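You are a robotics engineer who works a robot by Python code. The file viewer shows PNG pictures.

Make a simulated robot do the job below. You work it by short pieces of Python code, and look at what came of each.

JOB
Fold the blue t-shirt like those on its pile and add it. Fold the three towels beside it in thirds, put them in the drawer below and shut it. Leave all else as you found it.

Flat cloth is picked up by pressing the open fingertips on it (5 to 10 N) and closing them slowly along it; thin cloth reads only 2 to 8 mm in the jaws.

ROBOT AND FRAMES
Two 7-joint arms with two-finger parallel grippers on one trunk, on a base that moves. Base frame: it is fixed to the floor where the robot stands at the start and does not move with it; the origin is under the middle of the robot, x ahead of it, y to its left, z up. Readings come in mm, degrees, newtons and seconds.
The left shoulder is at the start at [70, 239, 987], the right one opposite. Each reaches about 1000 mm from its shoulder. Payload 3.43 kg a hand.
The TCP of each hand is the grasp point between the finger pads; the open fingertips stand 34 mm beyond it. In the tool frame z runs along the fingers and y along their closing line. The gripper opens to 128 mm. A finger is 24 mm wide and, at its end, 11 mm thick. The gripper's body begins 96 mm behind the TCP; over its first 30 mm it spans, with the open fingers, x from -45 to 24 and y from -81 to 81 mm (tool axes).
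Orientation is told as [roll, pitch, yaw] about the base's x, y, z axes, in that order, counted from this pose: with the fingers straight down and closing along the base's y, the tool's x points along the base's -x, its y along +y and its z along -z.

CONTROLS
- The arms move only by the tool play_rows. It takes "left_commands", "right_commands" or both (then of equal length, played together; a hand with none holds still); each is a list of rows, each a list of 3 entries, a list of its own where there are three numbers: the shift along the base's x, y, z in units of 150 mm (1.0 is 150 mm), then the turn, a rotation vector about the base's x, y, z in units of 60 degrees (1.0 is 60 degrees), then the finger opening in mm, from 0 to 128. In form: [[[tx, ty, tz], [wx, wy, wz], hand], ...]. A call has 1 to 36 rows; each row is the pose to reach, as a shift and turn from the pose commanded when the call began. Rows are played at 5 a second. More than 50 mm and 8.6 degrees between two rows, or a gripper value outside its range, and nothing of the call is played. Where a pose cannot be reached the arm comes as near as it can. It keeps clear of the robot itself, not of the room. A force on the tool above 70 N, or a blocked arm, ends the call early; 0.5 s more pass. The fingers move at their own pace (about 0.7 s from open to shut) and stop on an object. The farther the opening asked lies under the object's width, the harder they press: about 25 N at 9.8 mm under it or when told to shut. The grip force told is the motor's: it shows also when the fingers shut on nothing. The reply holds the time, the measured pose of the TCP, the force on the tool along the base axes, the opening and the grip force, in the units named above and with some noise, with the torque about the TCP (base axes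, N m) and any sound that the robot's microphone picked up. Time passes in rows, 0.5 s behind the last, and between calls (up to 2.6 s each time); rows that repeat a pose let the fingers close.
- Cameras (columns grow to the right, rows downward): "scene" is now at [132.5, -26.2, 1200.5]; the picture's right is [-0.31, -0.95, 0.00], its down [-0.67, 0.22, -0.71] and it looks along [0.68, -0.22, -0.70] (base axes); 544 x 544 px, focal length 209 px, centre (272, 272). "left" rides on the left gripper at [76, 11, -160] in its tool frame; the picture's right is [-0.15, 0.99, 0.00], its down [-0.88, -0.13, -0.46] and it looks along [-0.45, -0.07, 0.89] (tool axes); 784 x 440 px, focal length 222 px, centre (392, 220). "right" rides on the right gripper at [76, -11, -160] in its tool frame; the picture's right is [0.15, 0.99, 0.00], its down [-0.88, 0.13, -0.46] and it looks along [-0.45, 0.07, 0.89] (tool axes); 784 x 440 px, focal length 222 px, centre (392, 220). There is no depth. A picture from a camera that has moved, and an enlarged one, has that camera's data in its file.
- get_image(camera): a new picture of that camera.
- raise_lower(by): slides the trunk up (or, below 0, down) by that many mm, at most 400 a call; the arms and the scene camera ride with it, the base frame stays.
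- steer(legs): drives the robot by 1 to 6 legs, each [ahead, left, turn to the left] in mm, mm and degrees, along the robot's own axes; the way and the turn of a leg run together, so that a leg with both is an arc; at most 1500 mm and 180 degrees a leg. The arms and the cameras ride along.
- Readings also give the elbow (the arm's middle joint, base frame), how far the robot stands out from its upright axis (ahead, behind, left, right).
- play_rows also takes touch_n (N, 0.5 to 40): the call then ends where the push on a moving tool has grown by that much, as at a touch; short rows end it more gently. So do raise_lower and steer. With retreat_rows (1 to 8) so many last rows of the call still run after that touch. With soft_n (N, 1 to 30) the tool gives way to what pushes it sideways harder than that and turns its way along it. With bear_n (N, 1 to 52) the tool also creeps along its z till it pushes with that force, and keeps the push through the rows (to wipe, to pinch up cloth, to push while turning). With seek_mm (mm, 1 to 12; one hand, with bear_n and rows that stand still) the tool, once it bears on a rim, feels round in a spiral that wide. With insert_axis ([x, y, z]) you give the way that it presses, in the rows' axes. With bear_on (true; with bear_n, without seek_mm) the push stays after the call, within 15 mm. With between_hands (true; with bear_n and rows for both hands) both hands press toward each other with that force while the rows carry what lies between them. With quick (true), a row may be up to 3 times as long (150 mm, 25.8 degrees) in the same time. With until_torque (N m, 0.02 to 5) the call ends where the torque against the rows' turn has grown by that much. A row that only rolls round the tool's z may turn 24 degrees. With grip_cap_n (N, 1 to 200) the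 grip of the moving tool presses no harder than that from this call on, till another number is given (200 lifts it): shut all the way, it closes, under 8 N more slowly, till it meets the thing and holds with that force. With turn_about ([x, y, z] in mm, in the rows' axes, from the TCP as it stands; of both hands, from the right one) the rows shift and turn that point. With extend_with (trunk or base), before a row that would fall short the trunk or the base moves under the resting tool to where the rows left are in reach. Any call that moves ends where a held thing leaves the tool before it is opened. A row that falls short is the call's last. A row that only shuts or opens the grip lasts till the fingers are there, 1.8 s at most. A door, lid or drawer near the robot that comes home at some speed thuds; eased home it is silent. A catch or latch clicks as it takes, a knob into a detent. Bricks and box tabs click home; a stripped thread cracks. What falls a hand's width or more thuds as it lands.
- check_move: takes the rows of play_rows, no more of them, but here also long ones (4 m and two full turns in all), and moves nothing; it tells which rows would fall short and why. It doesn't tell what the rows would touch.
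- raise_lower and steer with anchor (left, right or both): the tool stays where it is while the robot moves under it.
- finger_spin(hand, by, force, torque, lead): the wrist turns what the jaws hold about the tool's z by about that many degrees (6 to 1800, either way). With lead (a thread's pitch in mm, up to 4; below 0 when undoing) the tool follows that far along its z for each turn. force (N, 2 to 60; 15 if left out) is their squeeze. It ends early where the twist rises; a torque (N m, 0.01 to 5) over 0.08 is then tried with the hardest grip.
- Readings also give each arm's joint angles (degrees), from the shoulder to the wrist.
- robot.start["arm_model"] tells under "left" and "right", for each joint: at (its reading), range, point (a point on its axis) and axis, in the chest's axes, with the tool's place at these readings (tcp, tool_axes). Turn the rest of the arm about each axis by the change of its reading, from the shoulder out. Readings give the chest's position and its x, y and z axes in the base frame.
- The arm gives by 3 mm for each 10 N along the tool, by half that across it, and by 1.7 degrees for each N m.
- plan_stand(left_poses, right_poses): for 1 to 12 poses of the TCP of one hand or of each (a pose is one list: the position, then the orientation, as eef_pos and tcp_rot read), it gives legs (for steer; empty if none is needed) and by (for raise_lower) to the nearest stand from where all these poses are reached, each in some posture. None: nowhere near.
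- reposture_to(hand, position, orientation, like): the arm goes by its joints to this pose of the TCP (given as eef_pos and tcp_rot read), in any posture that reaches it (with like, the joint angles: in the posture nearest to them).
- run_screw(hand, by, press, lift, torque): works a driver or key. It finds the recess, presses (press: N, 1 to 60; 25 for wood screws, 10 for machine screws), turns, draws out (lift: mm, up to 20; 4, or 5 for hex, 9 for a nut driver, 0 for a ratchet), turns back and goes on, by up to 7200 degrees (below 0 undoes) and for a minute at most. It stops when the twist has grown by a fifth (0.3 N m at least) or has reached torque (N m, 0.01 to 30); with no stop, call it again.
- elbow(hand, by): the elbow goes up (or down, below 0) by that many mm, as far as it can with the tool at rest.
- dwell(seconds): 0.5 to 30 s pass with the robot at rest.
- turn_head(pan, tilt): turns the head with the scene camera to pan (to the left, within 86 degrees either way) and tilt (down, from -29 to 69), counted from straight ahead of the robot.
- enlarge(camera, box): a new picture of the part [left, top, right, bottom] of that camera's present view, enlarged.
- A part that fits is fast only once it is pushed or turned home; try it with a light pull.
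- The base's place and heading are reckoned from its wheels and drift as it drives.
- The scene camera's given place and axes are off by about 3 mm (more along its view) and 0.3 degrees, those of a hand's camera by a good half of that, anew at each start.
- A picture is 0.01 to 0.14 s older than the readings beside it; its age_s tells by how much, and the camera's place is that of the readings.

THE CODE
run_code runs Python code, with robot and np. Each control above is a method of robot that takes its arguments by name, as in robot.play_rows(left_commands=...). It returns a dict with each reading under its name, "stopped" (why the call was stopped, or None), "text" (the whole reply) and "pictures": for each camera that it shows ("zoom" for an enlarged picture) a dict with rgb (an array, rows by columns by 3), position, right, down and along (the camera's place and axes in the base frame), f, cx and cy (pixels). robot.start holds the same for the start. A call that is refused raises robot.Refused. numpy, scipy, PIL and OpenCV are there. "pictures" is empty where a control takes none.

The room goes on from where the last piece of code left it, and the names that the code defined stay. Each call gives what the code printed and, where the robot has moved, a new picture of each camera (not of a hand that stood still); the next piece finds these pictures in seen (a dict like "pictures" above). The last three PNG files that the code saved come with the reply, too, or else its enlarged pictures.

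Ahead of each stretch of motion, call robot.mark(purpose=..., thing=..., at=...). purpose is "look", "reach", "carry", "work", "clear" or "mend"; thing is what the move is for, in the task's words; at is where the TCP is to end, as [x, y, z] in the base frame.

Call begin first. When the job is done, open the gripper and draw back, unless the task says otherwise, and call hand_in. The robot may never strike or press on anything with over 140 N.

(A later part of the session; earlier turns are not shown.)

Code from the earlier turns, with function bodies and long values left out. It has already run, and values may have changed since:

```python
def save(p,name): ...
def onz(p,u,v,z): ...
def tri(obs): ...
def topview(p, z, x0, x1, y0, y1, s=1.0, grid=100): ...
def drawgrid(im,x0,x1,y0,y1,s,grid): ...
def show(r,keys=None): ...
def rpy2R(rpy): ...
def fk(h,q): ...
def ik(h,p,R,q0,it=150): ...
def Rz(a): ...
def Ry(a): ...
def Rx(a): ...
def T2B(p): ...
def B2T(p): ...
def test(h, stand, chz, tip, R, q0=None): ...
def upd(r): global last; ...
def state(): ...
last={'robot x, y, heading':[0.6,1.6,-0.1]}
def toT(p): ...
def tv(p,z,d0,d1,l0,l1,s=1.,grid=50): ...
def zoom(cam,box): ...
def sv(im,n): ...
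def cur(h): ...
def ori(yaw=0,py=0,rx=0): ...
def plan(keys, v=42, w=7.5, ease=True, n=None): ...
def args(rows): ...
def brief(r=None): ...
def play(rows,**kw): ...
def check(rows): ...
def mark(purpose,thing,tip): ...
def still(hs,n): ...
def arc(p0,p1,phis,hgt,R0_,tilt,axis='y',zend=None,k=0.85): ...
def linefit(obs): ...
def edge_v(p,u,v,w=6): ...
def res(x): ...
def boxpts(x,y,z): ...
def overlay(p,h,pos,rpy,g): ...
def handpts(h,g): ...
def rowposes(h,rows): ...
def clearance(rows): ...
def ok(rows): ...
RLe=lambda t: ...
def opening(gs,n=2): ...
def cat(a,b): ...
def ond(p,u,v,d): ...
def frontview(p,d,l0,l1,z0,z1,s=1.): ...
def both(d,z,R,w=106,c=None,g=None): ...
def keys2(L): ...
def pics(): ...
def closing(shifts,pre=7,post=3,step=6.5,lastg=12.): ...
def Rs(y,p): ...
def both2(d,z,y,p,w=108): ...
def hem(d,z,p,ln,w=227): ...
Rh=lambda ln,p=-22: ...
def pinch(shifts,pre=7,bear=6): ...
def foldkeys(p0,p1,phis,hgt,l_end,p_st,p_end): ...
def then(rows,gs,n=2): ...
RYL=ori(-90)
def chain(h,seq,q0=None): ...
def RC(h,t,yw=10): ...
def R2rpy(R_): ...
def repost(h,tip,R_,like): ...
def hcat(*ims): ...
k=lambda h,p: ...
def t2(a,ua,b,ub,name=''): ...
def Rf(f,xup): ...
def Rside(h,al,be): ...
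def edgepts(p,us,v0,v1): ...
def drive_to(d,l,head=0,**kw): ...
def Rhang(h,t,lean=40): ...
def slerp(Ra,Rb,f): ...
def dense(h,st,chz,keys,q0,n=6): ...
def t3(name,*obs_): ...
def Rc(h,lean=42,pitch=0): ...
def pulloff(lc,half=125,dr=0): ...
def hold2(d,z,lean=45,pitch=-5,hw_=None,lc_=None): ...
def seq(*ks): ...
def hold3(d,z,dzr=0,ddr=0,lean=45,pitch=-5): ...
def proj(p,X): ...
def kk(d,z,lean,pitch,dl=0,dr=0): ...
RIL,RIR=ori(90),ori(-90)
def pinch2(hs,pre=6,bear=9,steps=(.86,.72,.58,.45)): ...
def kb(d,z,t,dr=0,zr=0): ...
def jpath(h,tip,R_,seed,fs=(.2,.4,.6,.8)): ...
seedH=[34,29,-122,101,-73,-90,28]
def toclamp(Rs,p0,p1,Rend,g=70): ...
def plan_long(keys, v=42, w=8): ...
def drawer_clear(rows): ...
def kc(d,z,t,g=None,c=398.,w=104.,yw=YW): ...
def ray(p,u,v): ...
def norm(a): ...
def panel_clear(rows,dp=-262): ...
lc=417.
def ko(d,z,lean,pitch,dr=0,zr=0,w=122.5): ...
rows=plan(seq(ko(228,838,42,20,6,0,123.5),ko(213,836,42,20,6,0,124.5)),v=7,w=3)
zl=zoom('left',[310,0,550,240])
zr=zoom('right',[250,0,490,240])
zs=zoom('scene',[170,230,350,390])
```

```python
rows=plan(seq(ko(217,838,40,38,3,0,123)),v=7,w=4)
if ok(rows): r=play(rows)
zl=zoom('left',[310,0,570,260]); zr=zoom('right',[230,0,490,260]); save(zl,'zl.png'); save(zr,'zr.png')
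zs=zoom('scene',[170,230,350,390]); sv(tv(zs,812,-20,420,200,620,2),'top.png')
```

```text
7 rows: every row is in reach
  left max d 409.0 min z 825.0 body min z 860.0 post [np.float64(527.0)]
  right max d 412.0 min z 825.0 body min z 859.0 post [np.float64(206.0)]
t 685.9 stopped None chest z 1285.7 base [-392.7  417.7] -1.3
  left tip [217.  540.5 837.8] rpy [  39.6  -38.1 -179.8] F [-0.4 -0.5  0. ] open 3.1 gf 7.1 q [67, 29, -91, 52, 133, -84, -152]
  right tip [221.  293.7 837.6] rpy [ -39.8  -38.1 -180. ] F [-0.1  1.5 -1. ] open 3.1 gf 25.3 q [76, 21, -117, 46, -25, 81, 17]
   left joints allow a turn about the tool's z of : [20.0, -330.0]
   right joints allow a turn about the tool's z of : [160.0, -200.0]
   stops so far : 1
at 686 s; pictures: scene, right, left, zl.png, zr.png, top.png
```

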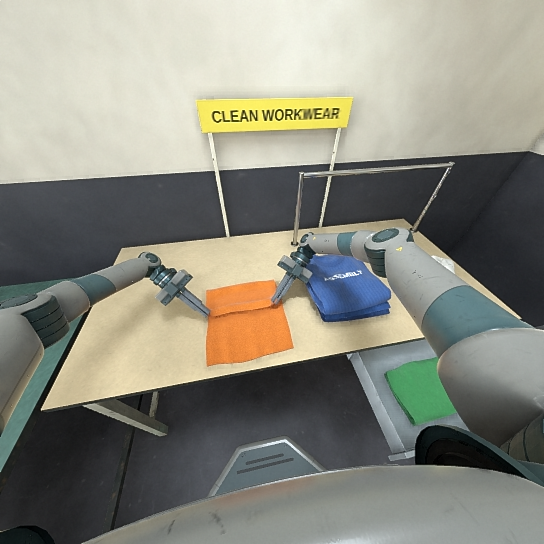

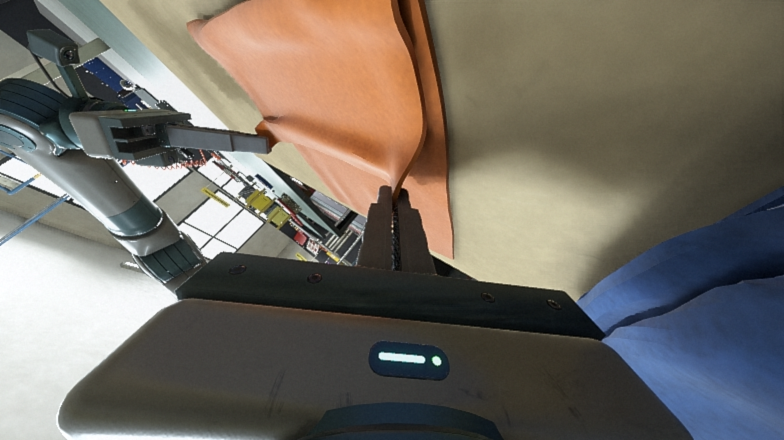

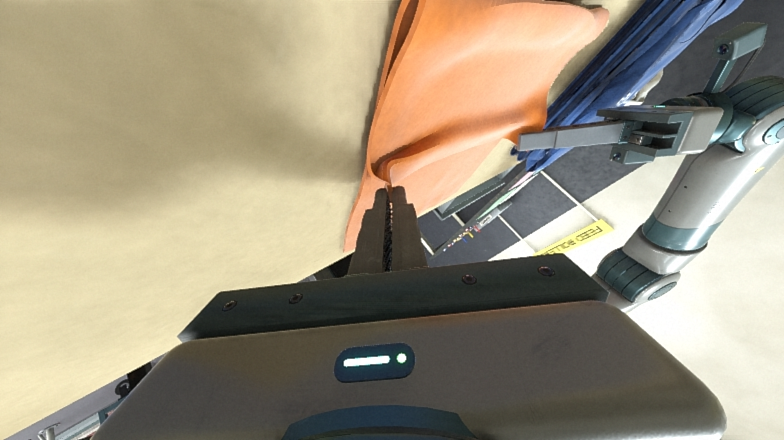

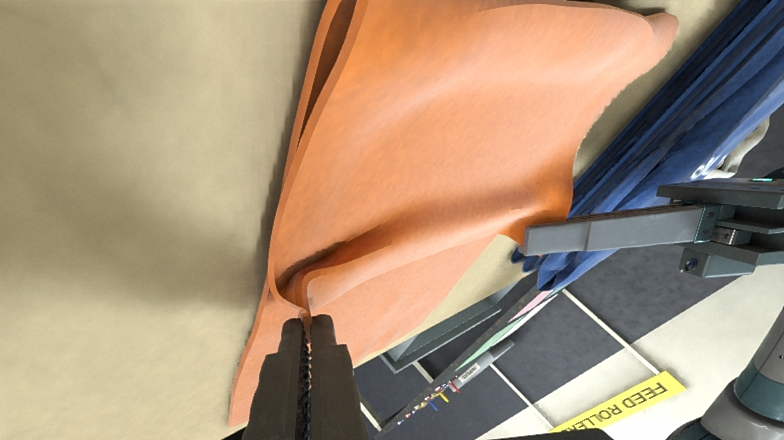

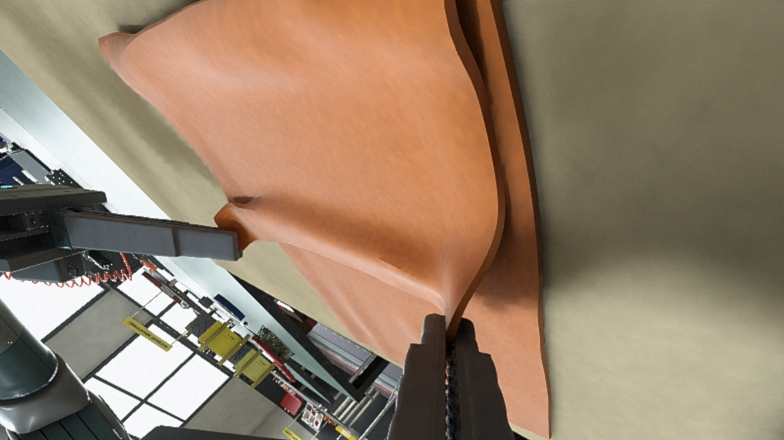

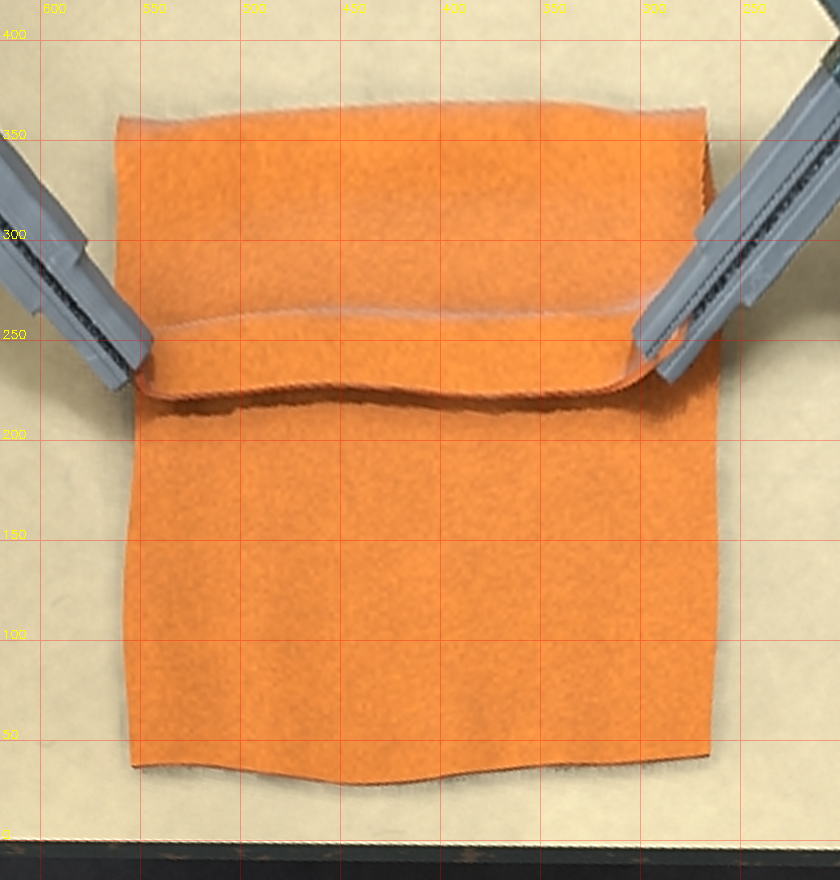

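```python
rows=plan(seq(ko(213,829,40,32,3,0,124)),v=4,w=3)
rows=then(rows,22,2)
if ok(rows):
    r=play(rows)
    mark('clear','orange towel',[190,575,870])
    pl,pr=cur('left')[0],cur('right')[0]
    rows=plan({'left':[(pl+[-3,22,10],None,22),(pl+[-25,36,45],Rc('left',34,20),26)],'right':[(pr+[-3,-30,16],None,22),(pr+[-25,-40,50],Rc('right',34,20),26)]},v=22)
    if ok(rows): r=play(rows)
zl=zoom('left',[300,0,560,240]); zr=zoom('right',[240,0,500,240]); save(zl,'zl.png'); save(zr,'zr.png')
zs=zoom('scene',[170,230,350,390]); sv(tv(zs,808,-20,420,200,620,2),'top.png')
```

```text
7 rows: every row is in reach
  left max d 407.0 min z 811.0 body min z 856.0 post [np.float64(528.0)]
  right max d 411.0 min z 811.0 body min z 855.0 post [np.float64(207.0)]
t 687.6 stopped None chest z 1285.7 base [-392.7  417.7] -1.3
  left tip [213.5 541.2 829.3] rpy [  40.3  -32.1 -179.9] F [-0.4 -0.5  0. ] open 22.2 gf 0.0 q [66, 32, -90, 60, 130, -77, -153]
  right tip [215.1 293.1 829. ] rpy [ -40.2  -31.6 -180. ] F [ 0.5  0.6 -0.8] open 21.8 gf 0.1 q [78, 26, -117, 56, -28, 71, 16]
   left_mean force : [-0.17, -0.59, 0.01]
   right_mean force : [0.54, 0.5, -0.65]
   left joints allow a turn about the tool's z of : [20.0, -340.0]
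   right joints allow a turn about the tool's z of : [170.0, -200.0]
   stops so far : 1
6 rows: every row is in reach
  left max d 395.0 min z 812.0 body min z 856.0 post [np.float64(542.0)]
  right max d 396.0 min z 814.0 body min z 859.0 post [np.float64(217.0)]
t 689.6 stopped None chest z 1285.0 base [-392.7  417.7] -1.3
  left tip [188.  576.9 874.5] rpy [  33.9  -20.3 -180. ] F [-0.2 -0.7  0.1] open 25.4 gf 0.0 q [73, 44, -93, 84, 120, -67, -145]
  right tip [189.9 253.1 879.4] rpy [ -34.   -20.3 -180. ] F [ 0.9  0.1 -1.6] open 25.0 gf 0.1 q [90, 36, -123, 81, -37, 56, 21]
   left joints allow a turn about the tool's z of : [30.0, -340.0]
   right joints allow a turn about the tool's z of : [170.0, -210.0]
   stops so far : 1
at 690 s; pictures: scene, right, left, zl.png, zr.png, top.png
```

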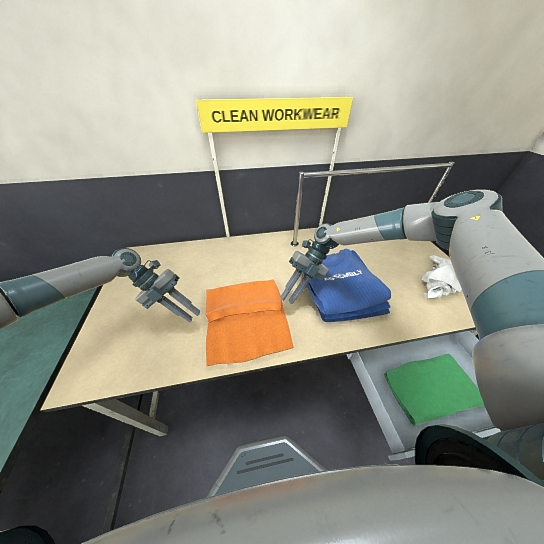

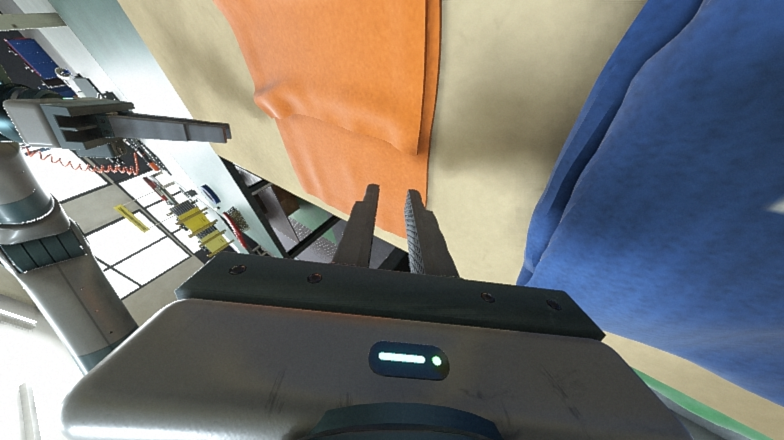

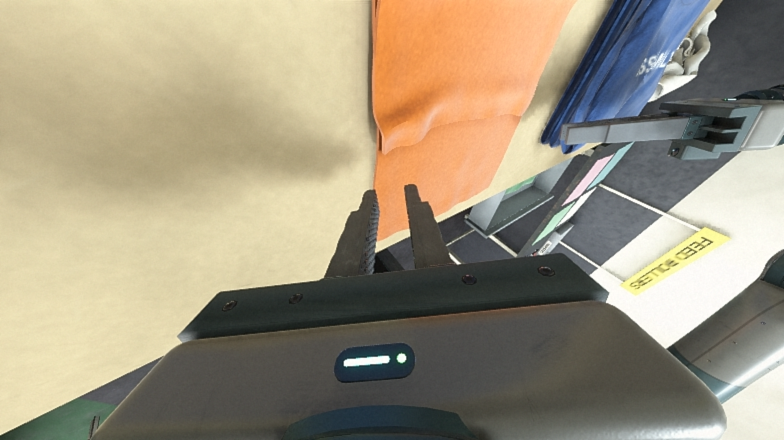

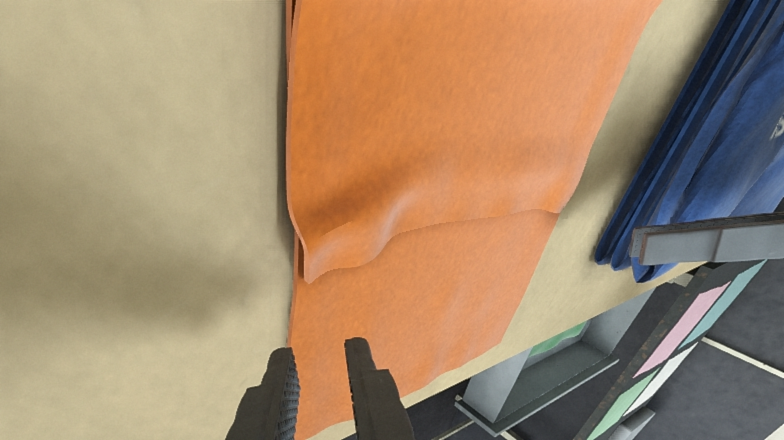

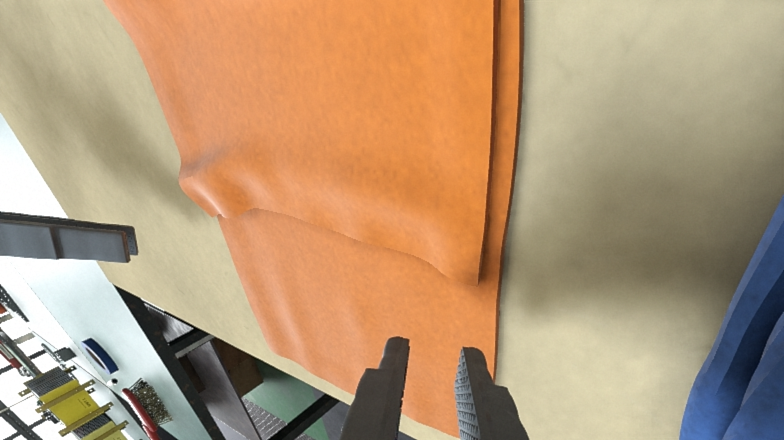

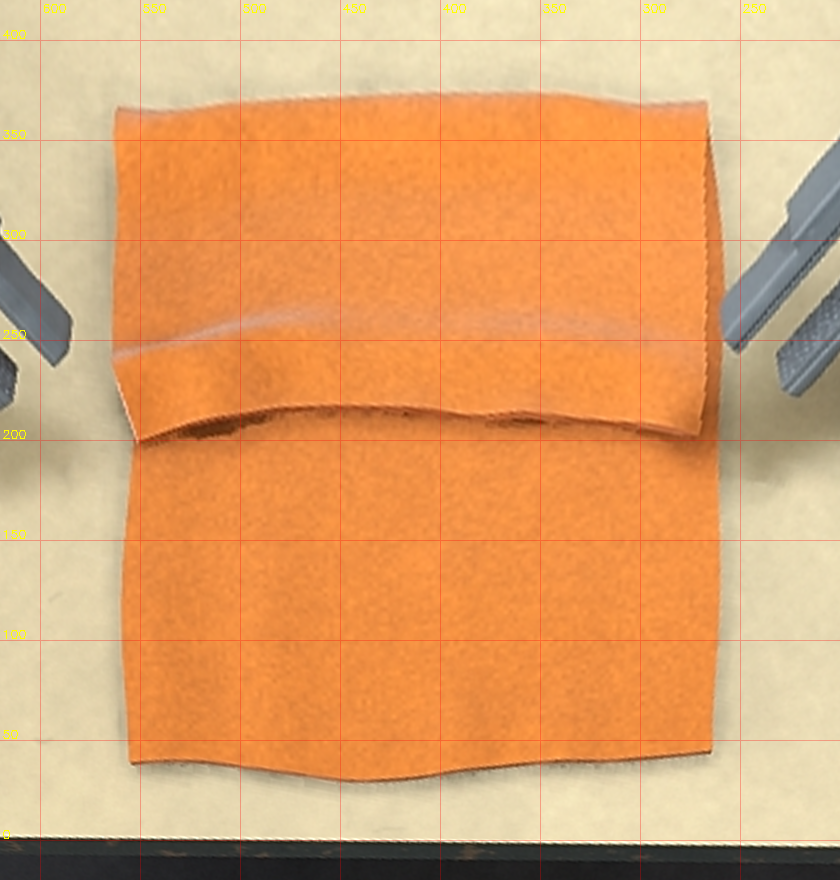

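```python
import inspect
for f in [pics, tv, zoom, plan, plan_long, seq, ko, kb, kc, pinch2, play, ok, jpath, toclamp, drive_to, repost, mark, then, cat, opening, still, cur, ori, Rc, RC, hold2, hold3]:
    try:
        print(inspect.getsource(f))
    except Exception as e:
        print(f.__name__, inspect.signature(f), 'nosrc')
```

```text
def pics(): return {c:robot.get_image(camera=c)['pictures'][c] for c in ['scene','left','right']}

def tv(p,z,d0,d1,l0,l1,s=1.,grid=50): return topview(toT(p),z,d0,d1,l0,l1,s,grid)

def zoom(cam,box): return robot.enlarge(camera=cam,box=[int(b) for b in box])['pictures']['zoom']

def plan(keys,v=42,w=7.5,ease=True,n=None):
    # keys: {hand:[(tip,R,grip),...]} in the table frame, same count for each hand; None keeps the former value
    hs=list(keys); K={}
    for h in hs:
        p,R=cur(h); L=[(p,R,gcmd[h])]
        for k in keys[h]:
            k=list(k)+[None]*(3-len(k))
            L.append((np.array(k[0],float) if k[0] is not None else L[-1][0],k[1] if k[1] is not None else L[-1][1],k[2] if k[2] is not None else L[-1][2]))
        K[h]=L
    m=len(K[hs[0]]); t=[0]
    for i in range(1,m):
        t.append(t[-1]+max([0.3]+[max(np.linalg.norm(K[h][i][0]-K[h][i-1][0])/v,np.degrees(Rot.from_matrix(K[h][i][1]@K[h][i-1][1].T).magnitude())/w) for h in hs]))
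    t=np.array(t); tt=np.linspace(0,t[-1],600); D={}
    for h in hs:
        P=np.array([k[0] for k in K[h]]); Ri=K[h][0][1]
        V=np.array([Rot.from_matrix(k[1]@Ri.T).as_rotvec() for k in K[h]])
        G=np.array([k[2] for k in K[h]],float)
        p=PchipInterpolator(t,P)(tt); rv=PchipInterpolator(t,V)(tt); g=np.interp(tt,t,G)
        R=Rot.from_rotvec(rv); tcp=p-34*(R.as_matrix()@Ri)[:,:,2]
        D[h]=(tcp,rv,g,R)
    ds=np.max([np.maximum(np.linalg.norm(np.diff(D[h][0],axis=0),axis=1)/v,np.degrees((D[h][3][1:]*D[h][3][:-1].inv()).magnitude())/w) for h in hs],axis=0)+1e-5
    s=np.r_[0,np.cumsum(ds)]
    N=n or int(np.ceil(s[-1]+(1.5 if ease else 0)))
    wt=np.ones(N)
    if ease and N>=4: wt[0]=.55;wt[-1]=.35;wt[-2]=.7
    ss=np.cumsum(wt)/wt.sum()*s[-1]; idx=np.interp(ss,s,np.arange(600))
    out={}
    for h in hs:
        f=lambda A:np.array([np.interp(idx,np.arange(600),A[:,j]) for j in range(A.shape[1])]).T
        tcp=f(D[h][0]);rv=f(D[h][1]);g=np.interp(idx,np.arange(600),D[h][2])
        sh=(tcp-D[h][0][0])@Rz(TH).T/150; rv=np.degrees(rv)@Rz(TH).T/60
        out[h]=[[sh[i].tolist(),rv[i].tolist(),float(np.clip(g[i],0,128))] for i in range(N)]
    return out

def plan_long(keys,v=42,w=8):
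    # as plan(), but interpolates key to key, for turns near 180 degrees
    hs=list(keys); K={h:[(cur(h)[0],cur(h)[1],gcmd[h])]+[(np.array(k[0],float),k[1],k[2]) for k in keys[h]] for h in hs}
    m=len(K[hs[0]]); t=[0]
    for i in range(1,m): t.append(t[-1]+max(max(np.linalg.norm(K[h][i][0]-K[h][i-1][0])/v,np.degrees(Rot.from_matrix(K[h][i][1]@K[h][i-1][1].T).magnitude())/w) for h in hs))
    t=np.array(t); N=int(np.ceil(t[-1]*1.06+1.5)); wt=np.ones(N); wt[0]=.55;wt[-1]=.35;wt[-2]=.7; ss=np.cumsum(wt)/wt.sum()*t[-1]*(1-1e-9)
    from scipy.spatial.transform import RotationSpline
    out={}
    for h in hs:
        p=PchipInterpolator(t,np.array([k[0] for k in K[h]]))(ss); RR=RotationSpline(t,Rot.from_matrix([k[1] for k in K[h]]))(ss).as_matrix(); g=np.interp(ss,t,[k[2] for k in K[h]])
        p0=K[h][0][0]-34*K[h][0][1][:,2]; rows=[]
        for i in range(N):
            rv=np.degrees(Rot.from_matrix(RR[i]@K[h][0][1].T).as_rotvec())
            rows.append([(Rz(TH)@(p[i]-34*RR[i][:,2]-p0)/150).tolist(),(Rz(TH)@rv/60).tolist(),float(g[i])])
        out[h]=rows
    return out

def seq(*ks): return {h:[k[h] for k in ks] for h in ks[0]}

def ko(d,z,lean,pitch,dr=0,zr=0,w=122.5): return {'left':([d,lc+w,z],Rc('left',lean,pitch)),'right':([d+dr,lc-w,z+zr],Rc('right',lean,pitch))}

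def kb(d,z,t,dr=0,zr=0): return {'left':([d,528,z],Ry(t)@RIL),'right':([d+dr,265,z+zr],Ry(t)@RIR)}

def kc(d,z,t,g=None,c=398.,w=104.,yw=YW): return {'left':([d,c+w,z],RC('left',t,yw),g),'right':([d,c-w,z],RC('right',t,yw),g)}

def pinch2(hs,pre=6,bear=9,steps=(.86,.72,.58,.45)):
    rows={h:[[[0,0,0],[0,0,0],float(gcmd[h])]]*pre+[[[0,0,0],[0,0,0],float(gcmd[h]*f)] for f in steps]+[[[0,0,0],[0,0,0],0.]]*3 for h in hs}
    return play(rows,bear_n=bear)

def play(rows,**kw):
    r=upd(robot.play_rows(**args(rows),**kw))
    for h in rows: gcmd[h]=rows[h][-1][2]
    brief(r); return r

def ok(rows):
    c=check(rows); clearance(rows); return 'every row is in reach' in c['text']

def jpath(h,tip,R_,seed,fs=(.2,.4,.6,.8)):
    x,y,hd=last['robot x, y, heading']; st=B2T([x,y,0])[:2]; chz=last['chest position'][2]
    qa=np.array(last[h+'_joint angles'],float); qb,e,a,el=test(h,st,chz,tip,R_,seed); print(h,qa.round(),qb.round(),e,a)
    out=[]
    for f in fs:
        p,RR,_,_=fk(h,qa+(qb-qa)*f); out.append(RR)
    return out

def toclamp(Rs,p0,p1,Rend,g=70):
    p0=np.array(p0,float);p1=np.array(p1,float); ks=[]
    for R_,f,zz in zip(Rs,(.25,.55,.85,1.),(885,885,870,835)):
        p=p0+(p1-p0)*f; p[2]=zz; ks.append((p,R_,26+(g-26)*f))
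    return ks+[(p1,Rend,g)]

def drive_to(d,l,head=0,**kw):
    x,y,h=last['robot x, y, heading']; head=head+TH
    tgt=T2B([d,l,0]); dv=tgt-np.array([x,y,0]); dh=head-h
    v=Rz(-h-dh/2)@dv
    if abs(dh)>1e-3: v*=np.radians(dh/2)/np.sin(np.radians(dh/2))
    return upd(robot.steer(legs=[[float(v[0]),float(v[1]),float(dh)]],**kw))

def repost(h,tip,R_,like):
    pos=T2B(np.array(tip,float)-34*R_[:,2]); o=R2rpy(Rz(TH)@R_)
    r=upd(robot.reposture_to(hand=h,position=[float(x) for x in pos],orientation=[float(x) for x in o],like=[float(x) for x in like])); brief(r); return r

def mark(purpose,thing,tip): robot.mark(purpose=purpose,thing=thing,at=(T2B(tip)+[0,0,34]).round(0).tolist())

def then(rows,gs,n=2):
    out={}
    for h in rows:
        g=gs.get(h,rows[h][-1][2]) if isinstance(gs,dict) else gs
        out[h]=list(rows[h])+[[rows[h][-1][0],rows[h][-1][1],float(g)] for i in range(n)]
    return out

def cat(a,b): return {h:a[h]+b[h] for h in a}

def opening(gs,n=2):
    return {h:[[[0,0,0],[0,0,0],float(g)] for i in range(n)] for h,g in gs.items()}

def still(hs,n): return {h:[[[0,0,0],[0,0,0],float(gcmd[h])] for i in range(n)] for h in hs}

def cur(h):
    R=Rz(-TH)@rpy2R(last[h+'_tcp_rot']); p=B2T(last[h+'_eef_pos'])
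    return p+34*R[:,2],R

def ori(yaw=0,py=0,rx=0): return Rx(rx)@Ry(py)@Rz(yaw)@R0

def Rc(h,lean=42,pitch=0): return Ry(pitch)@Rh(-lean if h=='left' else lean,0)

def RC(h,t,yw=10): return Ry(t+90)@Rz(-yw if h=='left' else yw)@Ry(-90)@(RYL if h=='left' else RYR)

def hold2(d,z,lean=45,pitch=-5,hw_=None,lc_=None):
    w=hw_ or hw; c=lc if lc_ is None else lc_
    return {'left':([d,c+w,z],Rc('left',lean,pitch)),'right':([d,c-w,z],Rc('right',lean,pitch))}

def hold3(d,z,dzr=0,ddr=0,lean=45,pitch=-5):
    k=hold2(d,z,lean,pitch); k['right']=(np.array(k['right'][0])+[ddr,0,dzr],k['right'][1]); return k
at 690 s; pictures: none, as the robot has not moved
```

```python
P=pics()
a=tv(P['scene'],803,-20,420,200,620,2)
b=tv(P['left'],803,-20,420,200,620,2)
c=tv(P['right'],803,-20,420,200,620,2)
sv(a,'a.png'); sv(hcat([b,c]) if True else None,'b.png'); save(P['scene'],'c.png')
print(cur('left'),cur('right'))
print(last['left_joint angles'],last['right_joint angles'])
for n in ['RYL','RYR','RIL','RIR']: print(n, globals()[n].round(2))
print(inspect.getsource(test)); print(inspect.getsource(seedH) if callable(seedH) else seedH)
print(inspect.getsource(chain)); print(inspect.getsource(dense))
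```

```text
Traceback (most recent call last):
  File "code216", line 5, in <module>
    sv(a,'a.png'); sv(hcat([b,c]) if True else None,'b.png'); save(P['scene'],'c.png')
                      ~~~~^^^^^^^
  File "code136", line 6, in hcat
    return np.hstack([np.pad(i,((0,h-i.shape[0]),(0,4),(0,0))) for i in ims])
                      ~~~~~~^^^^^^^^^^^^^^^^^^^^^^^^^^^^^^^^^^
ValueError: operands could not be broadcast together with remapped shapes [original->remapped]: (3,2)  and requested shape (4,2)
at 690 s; pictures: a.png
```

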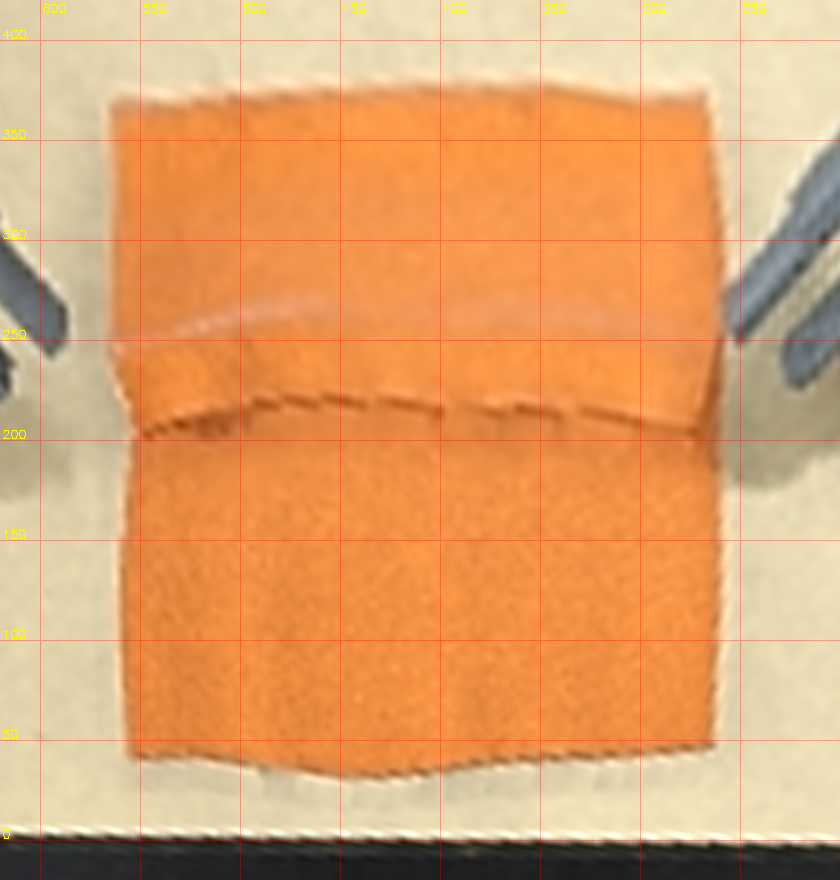

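```python
sv(hcat(b,c),'b.png'); save(P['scene'],'c.png')
print(cur('left'),cur('right'))
print(last['left_joint angles'],last['right_joint angles'])
for n in ['RYL','RYR','RIL','RIR']: print(n, globals()[n].round(2))
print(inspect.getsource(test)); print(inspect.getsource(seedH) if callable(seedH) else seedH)
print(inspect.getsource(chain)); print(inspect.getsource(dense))
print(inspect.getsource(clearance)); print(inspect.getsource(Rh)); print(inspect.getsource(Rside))
```

```text
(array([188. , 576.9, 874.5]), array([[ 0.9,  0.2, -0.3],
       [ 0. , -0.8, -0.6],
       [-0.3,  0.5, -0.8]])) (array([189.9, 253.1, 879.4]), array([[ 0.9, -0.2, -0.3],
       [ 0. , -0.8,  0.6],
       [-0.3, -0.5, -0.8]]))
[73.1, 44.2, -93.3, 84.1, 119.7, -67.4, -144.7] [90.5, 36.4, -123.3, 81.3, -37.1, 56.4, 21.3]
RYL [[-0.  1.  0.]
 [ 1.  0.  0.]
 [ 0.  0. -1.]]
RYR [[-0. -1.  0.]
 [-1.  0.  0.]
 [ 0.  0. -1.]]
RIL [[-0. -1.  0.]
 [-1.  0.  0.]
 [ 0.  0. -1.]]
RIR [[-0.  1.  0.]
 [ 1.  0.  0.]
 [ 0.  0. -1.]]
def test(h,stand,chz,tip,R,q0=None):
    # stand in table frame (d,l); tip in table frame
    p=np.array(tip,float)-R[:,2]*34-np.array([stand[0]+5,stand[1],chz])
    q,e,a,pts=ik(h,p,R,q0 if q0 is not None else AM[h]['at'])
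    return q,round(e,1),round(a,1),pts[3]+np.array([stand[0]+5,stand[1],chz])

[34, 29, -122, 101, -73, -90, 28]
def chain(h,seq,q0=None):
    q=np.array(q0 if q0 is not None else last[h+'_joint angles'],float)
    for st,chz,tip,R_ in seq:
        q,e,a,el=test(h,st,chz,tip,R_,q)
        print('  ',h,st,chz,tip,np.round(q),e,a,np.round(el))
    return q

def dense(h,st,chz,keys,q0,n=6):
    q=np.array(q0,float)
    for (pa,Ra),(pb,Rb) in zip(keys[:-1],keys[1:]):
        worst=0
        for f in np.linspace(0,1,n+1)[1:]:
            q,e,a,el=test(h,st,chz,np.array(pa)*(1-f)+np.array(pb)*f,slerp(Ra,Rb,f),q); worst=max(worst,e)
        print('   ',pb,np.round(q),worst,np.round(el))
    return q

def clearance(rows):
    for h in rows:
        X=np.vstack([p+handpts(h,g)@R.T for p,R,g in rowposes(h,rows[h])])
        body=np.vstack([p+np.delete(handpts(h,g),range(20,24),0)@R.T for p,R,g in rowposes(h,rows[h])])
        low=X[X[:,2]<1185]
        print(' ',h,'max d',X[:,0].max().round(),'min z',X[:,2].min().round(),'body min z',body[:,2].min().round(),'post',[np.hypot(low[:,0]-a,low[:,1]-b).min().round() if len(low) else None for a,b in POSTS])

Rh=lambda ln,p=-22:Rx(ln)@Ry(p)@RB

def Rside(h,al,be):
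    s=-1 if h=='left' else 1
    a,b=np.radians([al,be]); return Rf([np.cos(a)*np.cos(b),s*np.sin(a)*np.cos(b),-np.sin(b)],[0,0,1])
at 690 s; pictures: b.png, c.png
```

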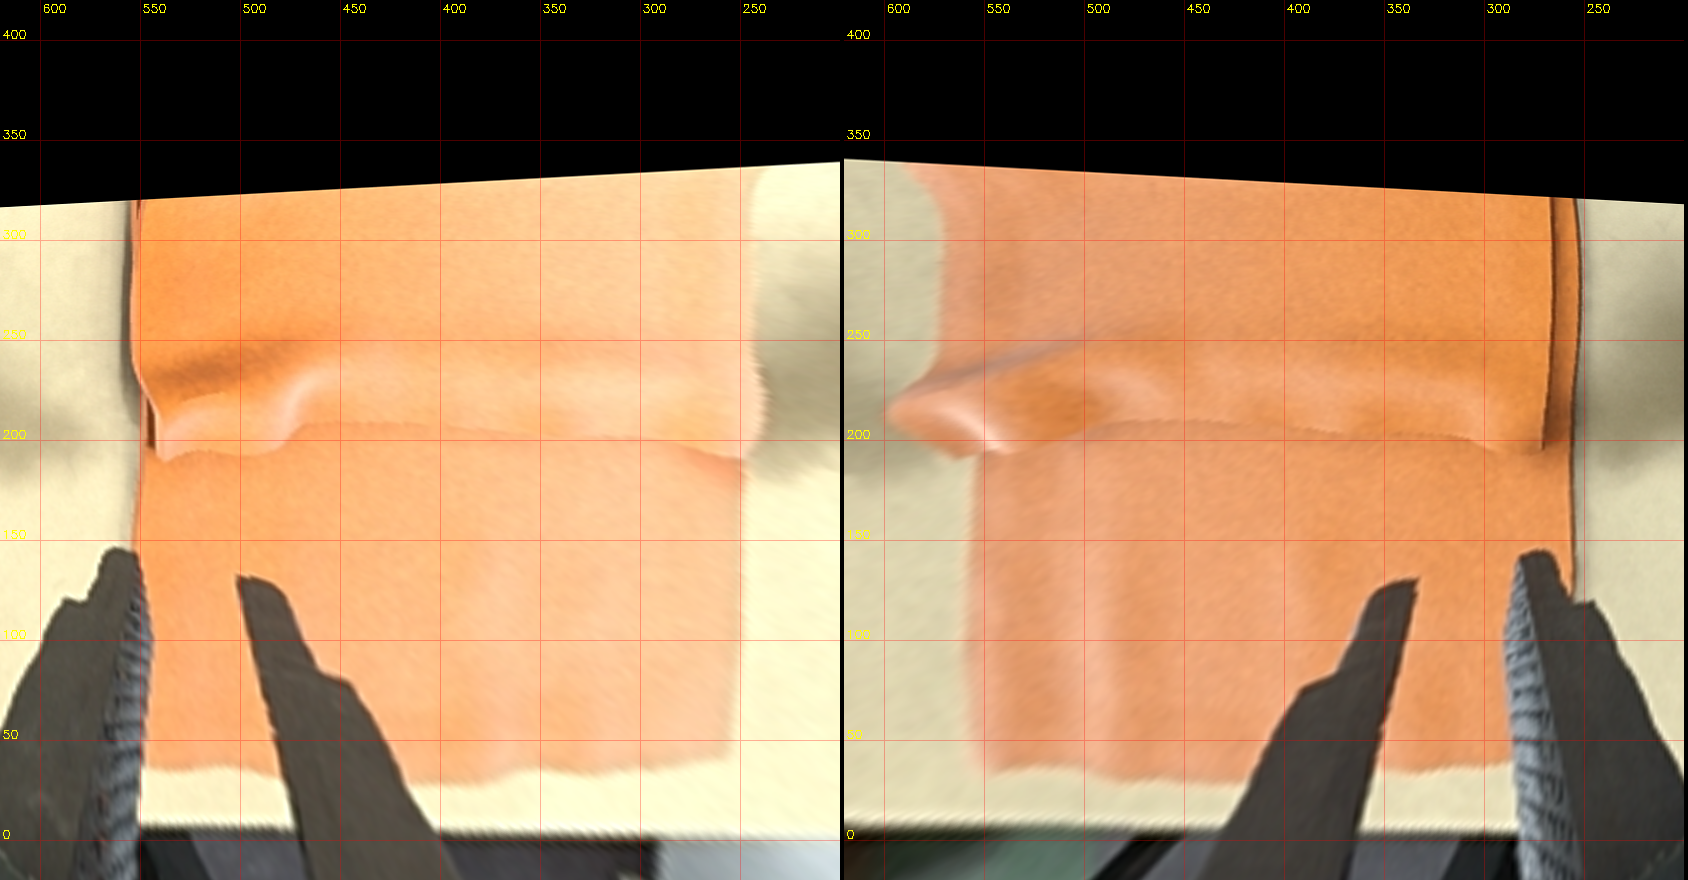

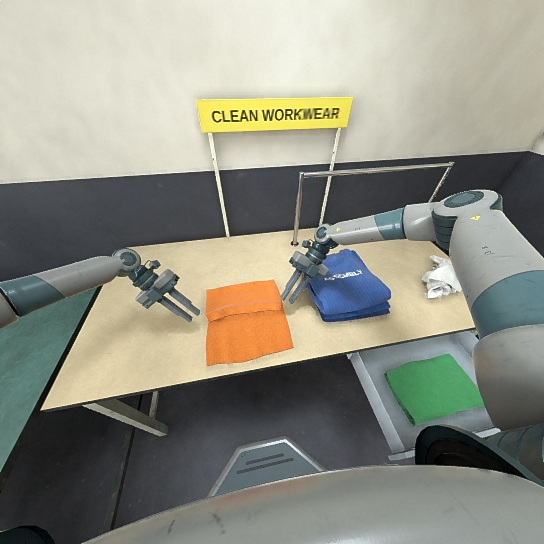

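```python
import linecache
pl,Rl=cur('left'); pr,Rr=cur('right')
rows=plan({'left':[([115,550,868],slerp(Rl,RYL,.65),38),([76,536,838],RYL,44),([73,535,812],RYL,44)],
           'right':[([118,263,870],slerp(Rr,RIR,.65),38),([81,273,838],RIR,44),([78,274,812],RIR,44)]},v=24,w=8)
print(len(rows['left']))
if ok(rows):
    mark('reach','orange towel',[73,535,803])
    r=play(rows)
    print(last['left_joint angles'],last['right_joint angles'])
    P=pics()
    sv(hcat(tv(P['left'],804,0,130,470,610,4,25),tv(P['right'],804,0,130,200,340,4,25)),'top2.png')
```

```text
16
16 rows: every row is in reach
  left max d 339.0 min z 812.0 body min z 906.0 post [np.float64(582.0)]
  right max d 347.0 min z 812.0 body min z 906.0 post [np.float64(267.0)]
t 693.5 stopped None chest z 1285.9 base [-392.7  417.7] -1.3
  left tip [ 72.6 535.2 812. ] rpy [ -0.3   0.5 -90.1] F [-0.5 -0.1  0. ] open 44.1 gf 0.1 q [80, 32, -113, 119, 68, -71, 4]
  right tip [ 77.9 273.9 812.1] rpy [  0.    0.2 -89.7] F [-0.4  0.3  0.2] open 45.2 gf 0.0 q [91, 28, -127, 117, -108, 57, 3]
   left joints allow a turn about the tool's z of : [190.0, -180.0]
   right joints allow a turn about the tool's z of : [180.0, -180.0]
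   stops so far : 1
[80.4, 31.8, -112.9, 118.7, 68.3, -70.6, 3.7] [90.9, 27.6, -127.0, 117.4, -108.3, 57.4, 3.4]
at 694 s; pictures: scene, right, left, top2.png
```

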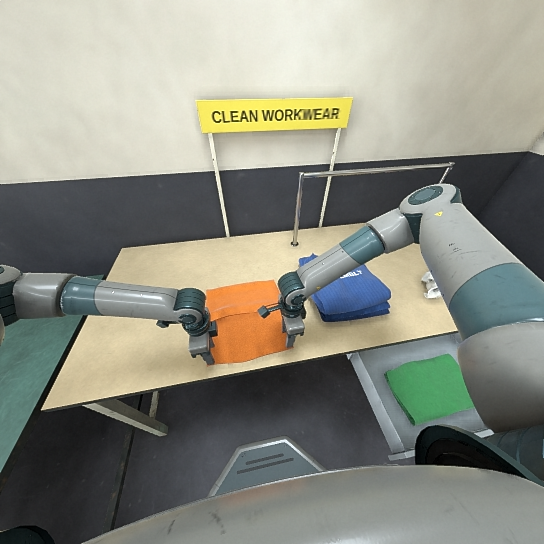

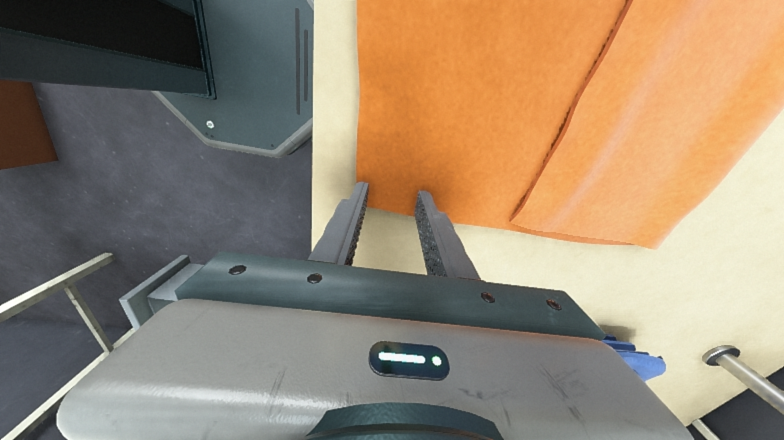

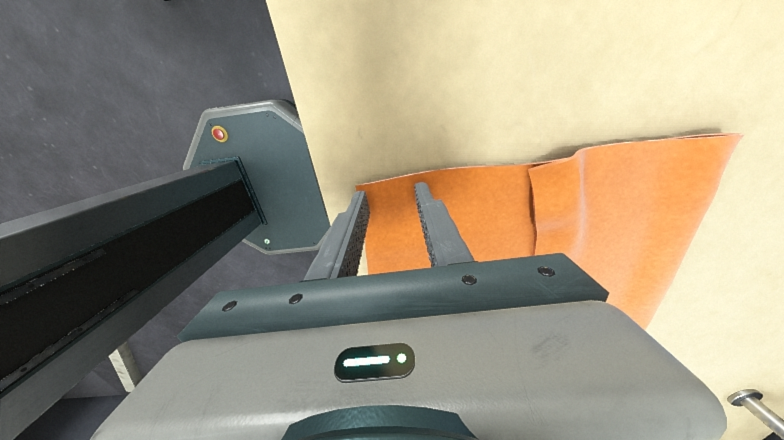

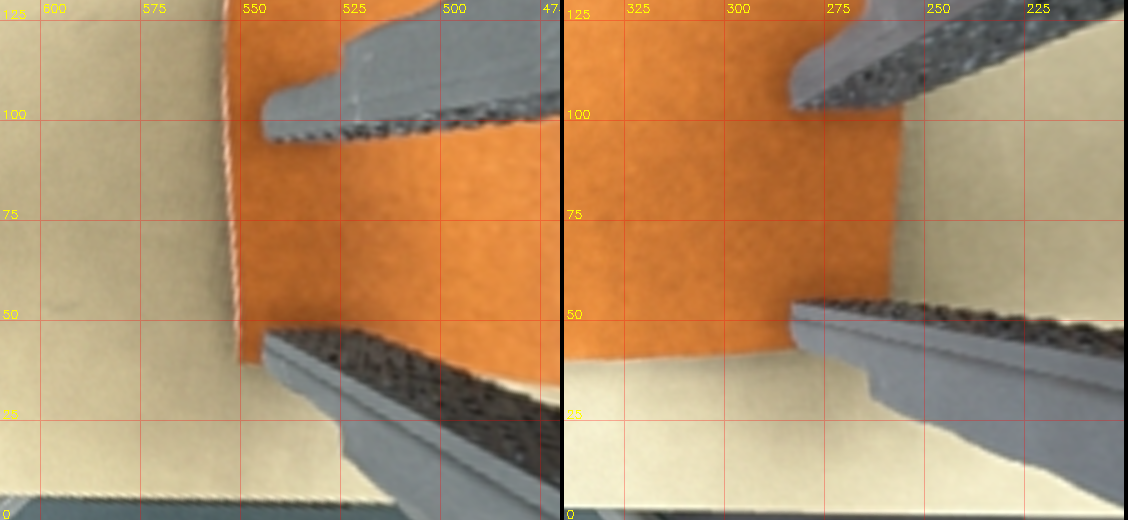

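```python
r=pinch2(['left','right'])
zl=zoom('left',[320,120,480,260]); zr=zoom('right',[310,120,470,260]); save(zl,'zl.png'); save(zr,'zr.png')
```

```text
t 697.9 stopped None chest z 1285.9 base [-392.7  417.7] -1.3
  left tip [ 73.5 534.4 803.5] rpy [ -0.2   0.  -90.1] F [0.2 0.8 8. ] open 4.7 gf 24.7 q [79, 32, -113, 118, 68, -70, 3]
  right tip [ 78.4 274.5 803.4] rpy [  0.5   0.4 -89.7] F [-0.1 -0.1  8.3] open 4.7 gf 25.2 q [90, 28, -127, 117, -110, 57, 4]
   left_mean force : [-0.01, 0.68, 7.39]
   right_mean force : [0.08, 0.11, 7.41]
   left joints allow a turn about the tool's z of : [190.0, -180.0]
   right joints allow a turn about the tool's z of : [180.0, -180.0]
   stops so far : 1
at 698 s; pictures: scene, right, left, zl.png, zr.png
```

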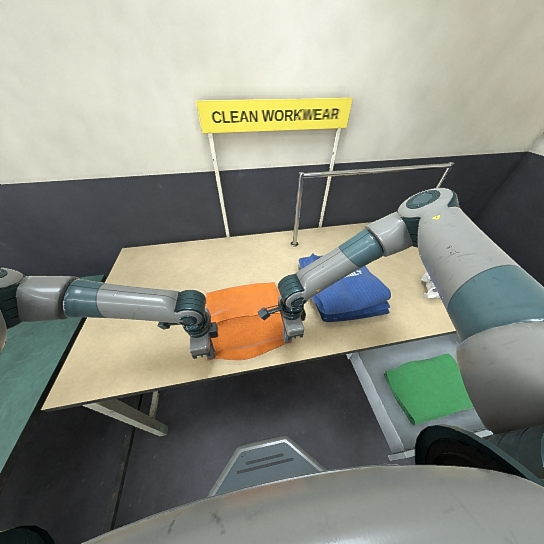

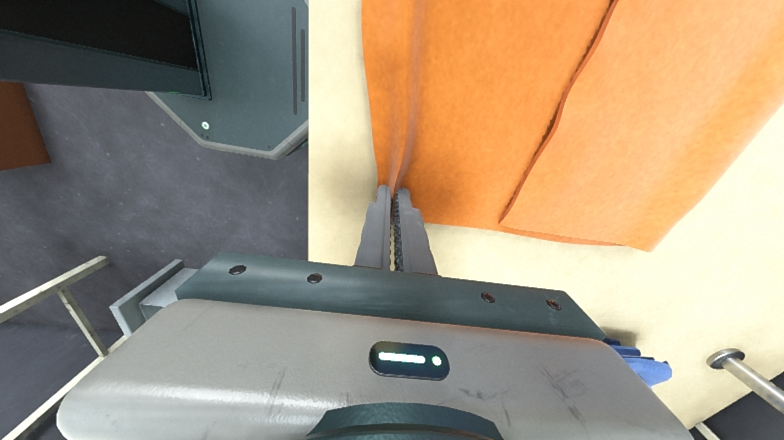

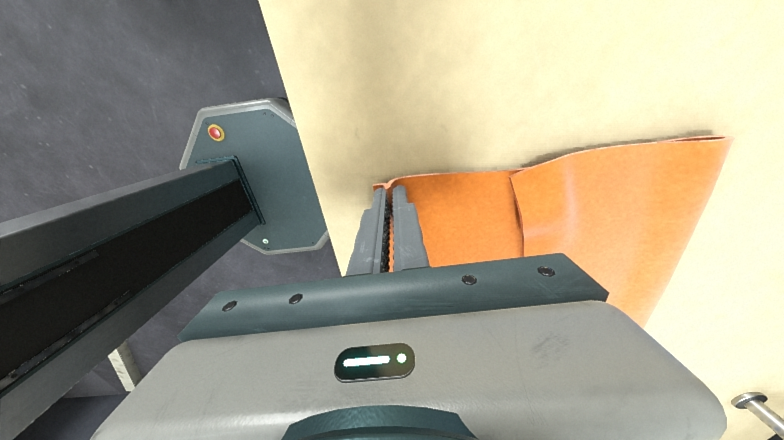

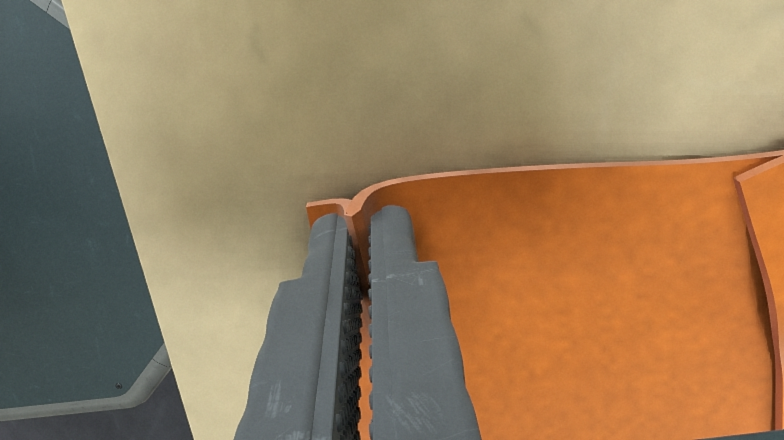

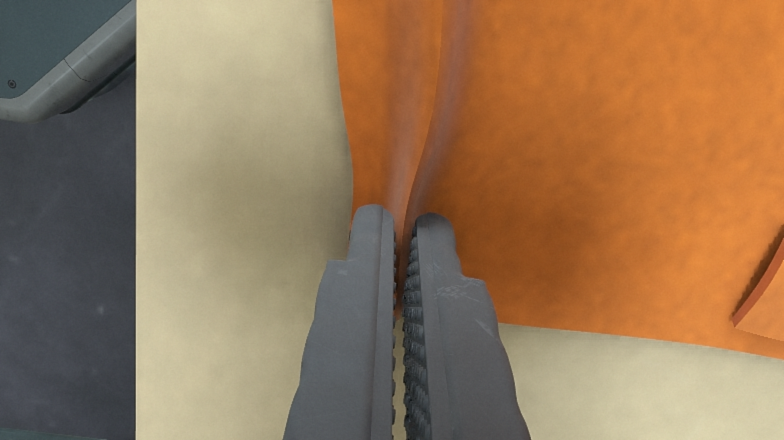

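```python
mark('work','orange towel',[-150,405,829])
pl,pr=cur('left')[0],cur('right')[0]
rows=plan({'left':[(pl+[-3,0,13],None),([22,535,829],Ry(-8)@RYL)],'right':[(pr+[-3,0,13],None),([26,273,829],Ry(-8)@RIR)]},v=14,w=4)
if ok(rows):
    r=play(rows)
    if min(last['left_opening'] if 'left_opening' in last else 4, 4)>2:
        r=drive_to(-552,420); brief(r)
zs=zoom('scene',[180,250,340,410]); save(zs,'zs.png'); sv(tv(zs,808,-200,260,200,620,2),'top.png')
```

```text
7 rows: every row is in reach
  left max d 154.0 min z 810.0 body min z 904.0 post [np.float64(589.0)]
  right max d 158.0 min z 810.0 body min z 904.0 post [np.float64(466.0)]
t 699.8 stopped None chest z 1286.3 base [-392.7  417.7] -1.3
  left tip [ 21.3 535.1 825.3] rpy [  7.7   0.3 -90. ] F [-0.2  0.1 -0.2] open 4.7 gf 24.9 q [78, 32, -114, 133, 53, -78, 20]
  right tip [ 26.2 272.4 825.7] rpy [  7.4  -0.4 -90.2] F [0.5 0.8 0. ] open 4.7 gf 24.8 q [89, 28, -128, 132, -126, 66, 23]
   left joints allow a turn about the tool's z of : [210.0, -180.0]
   right joints allow a turn about the tool's z of : [190.0, -210.0]
   stops so far : 1
t 701.9 stopped None chest z 1286.3 base [-552.9  420.4] 0.0
  left tip [-140.7  546.1  825. ] rpy [  7.9   0.2 -88.8] F [ 0.   0.1 -0.3] open 4.7 gf 24.9 q [78, 32, -114, 133, 53, -78, 20]
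  right tip [-130.2  283.5  825.1] rpy [  7.7  -0.2 -88.9] F [0.  0.5 0.2] open 4.7 gf 24.8 q [89, 28, -128, 132, -126, 67, 23]
   stops so far : 1
at 702 s; pictures: scene, right, left, zs.png, top.png
```

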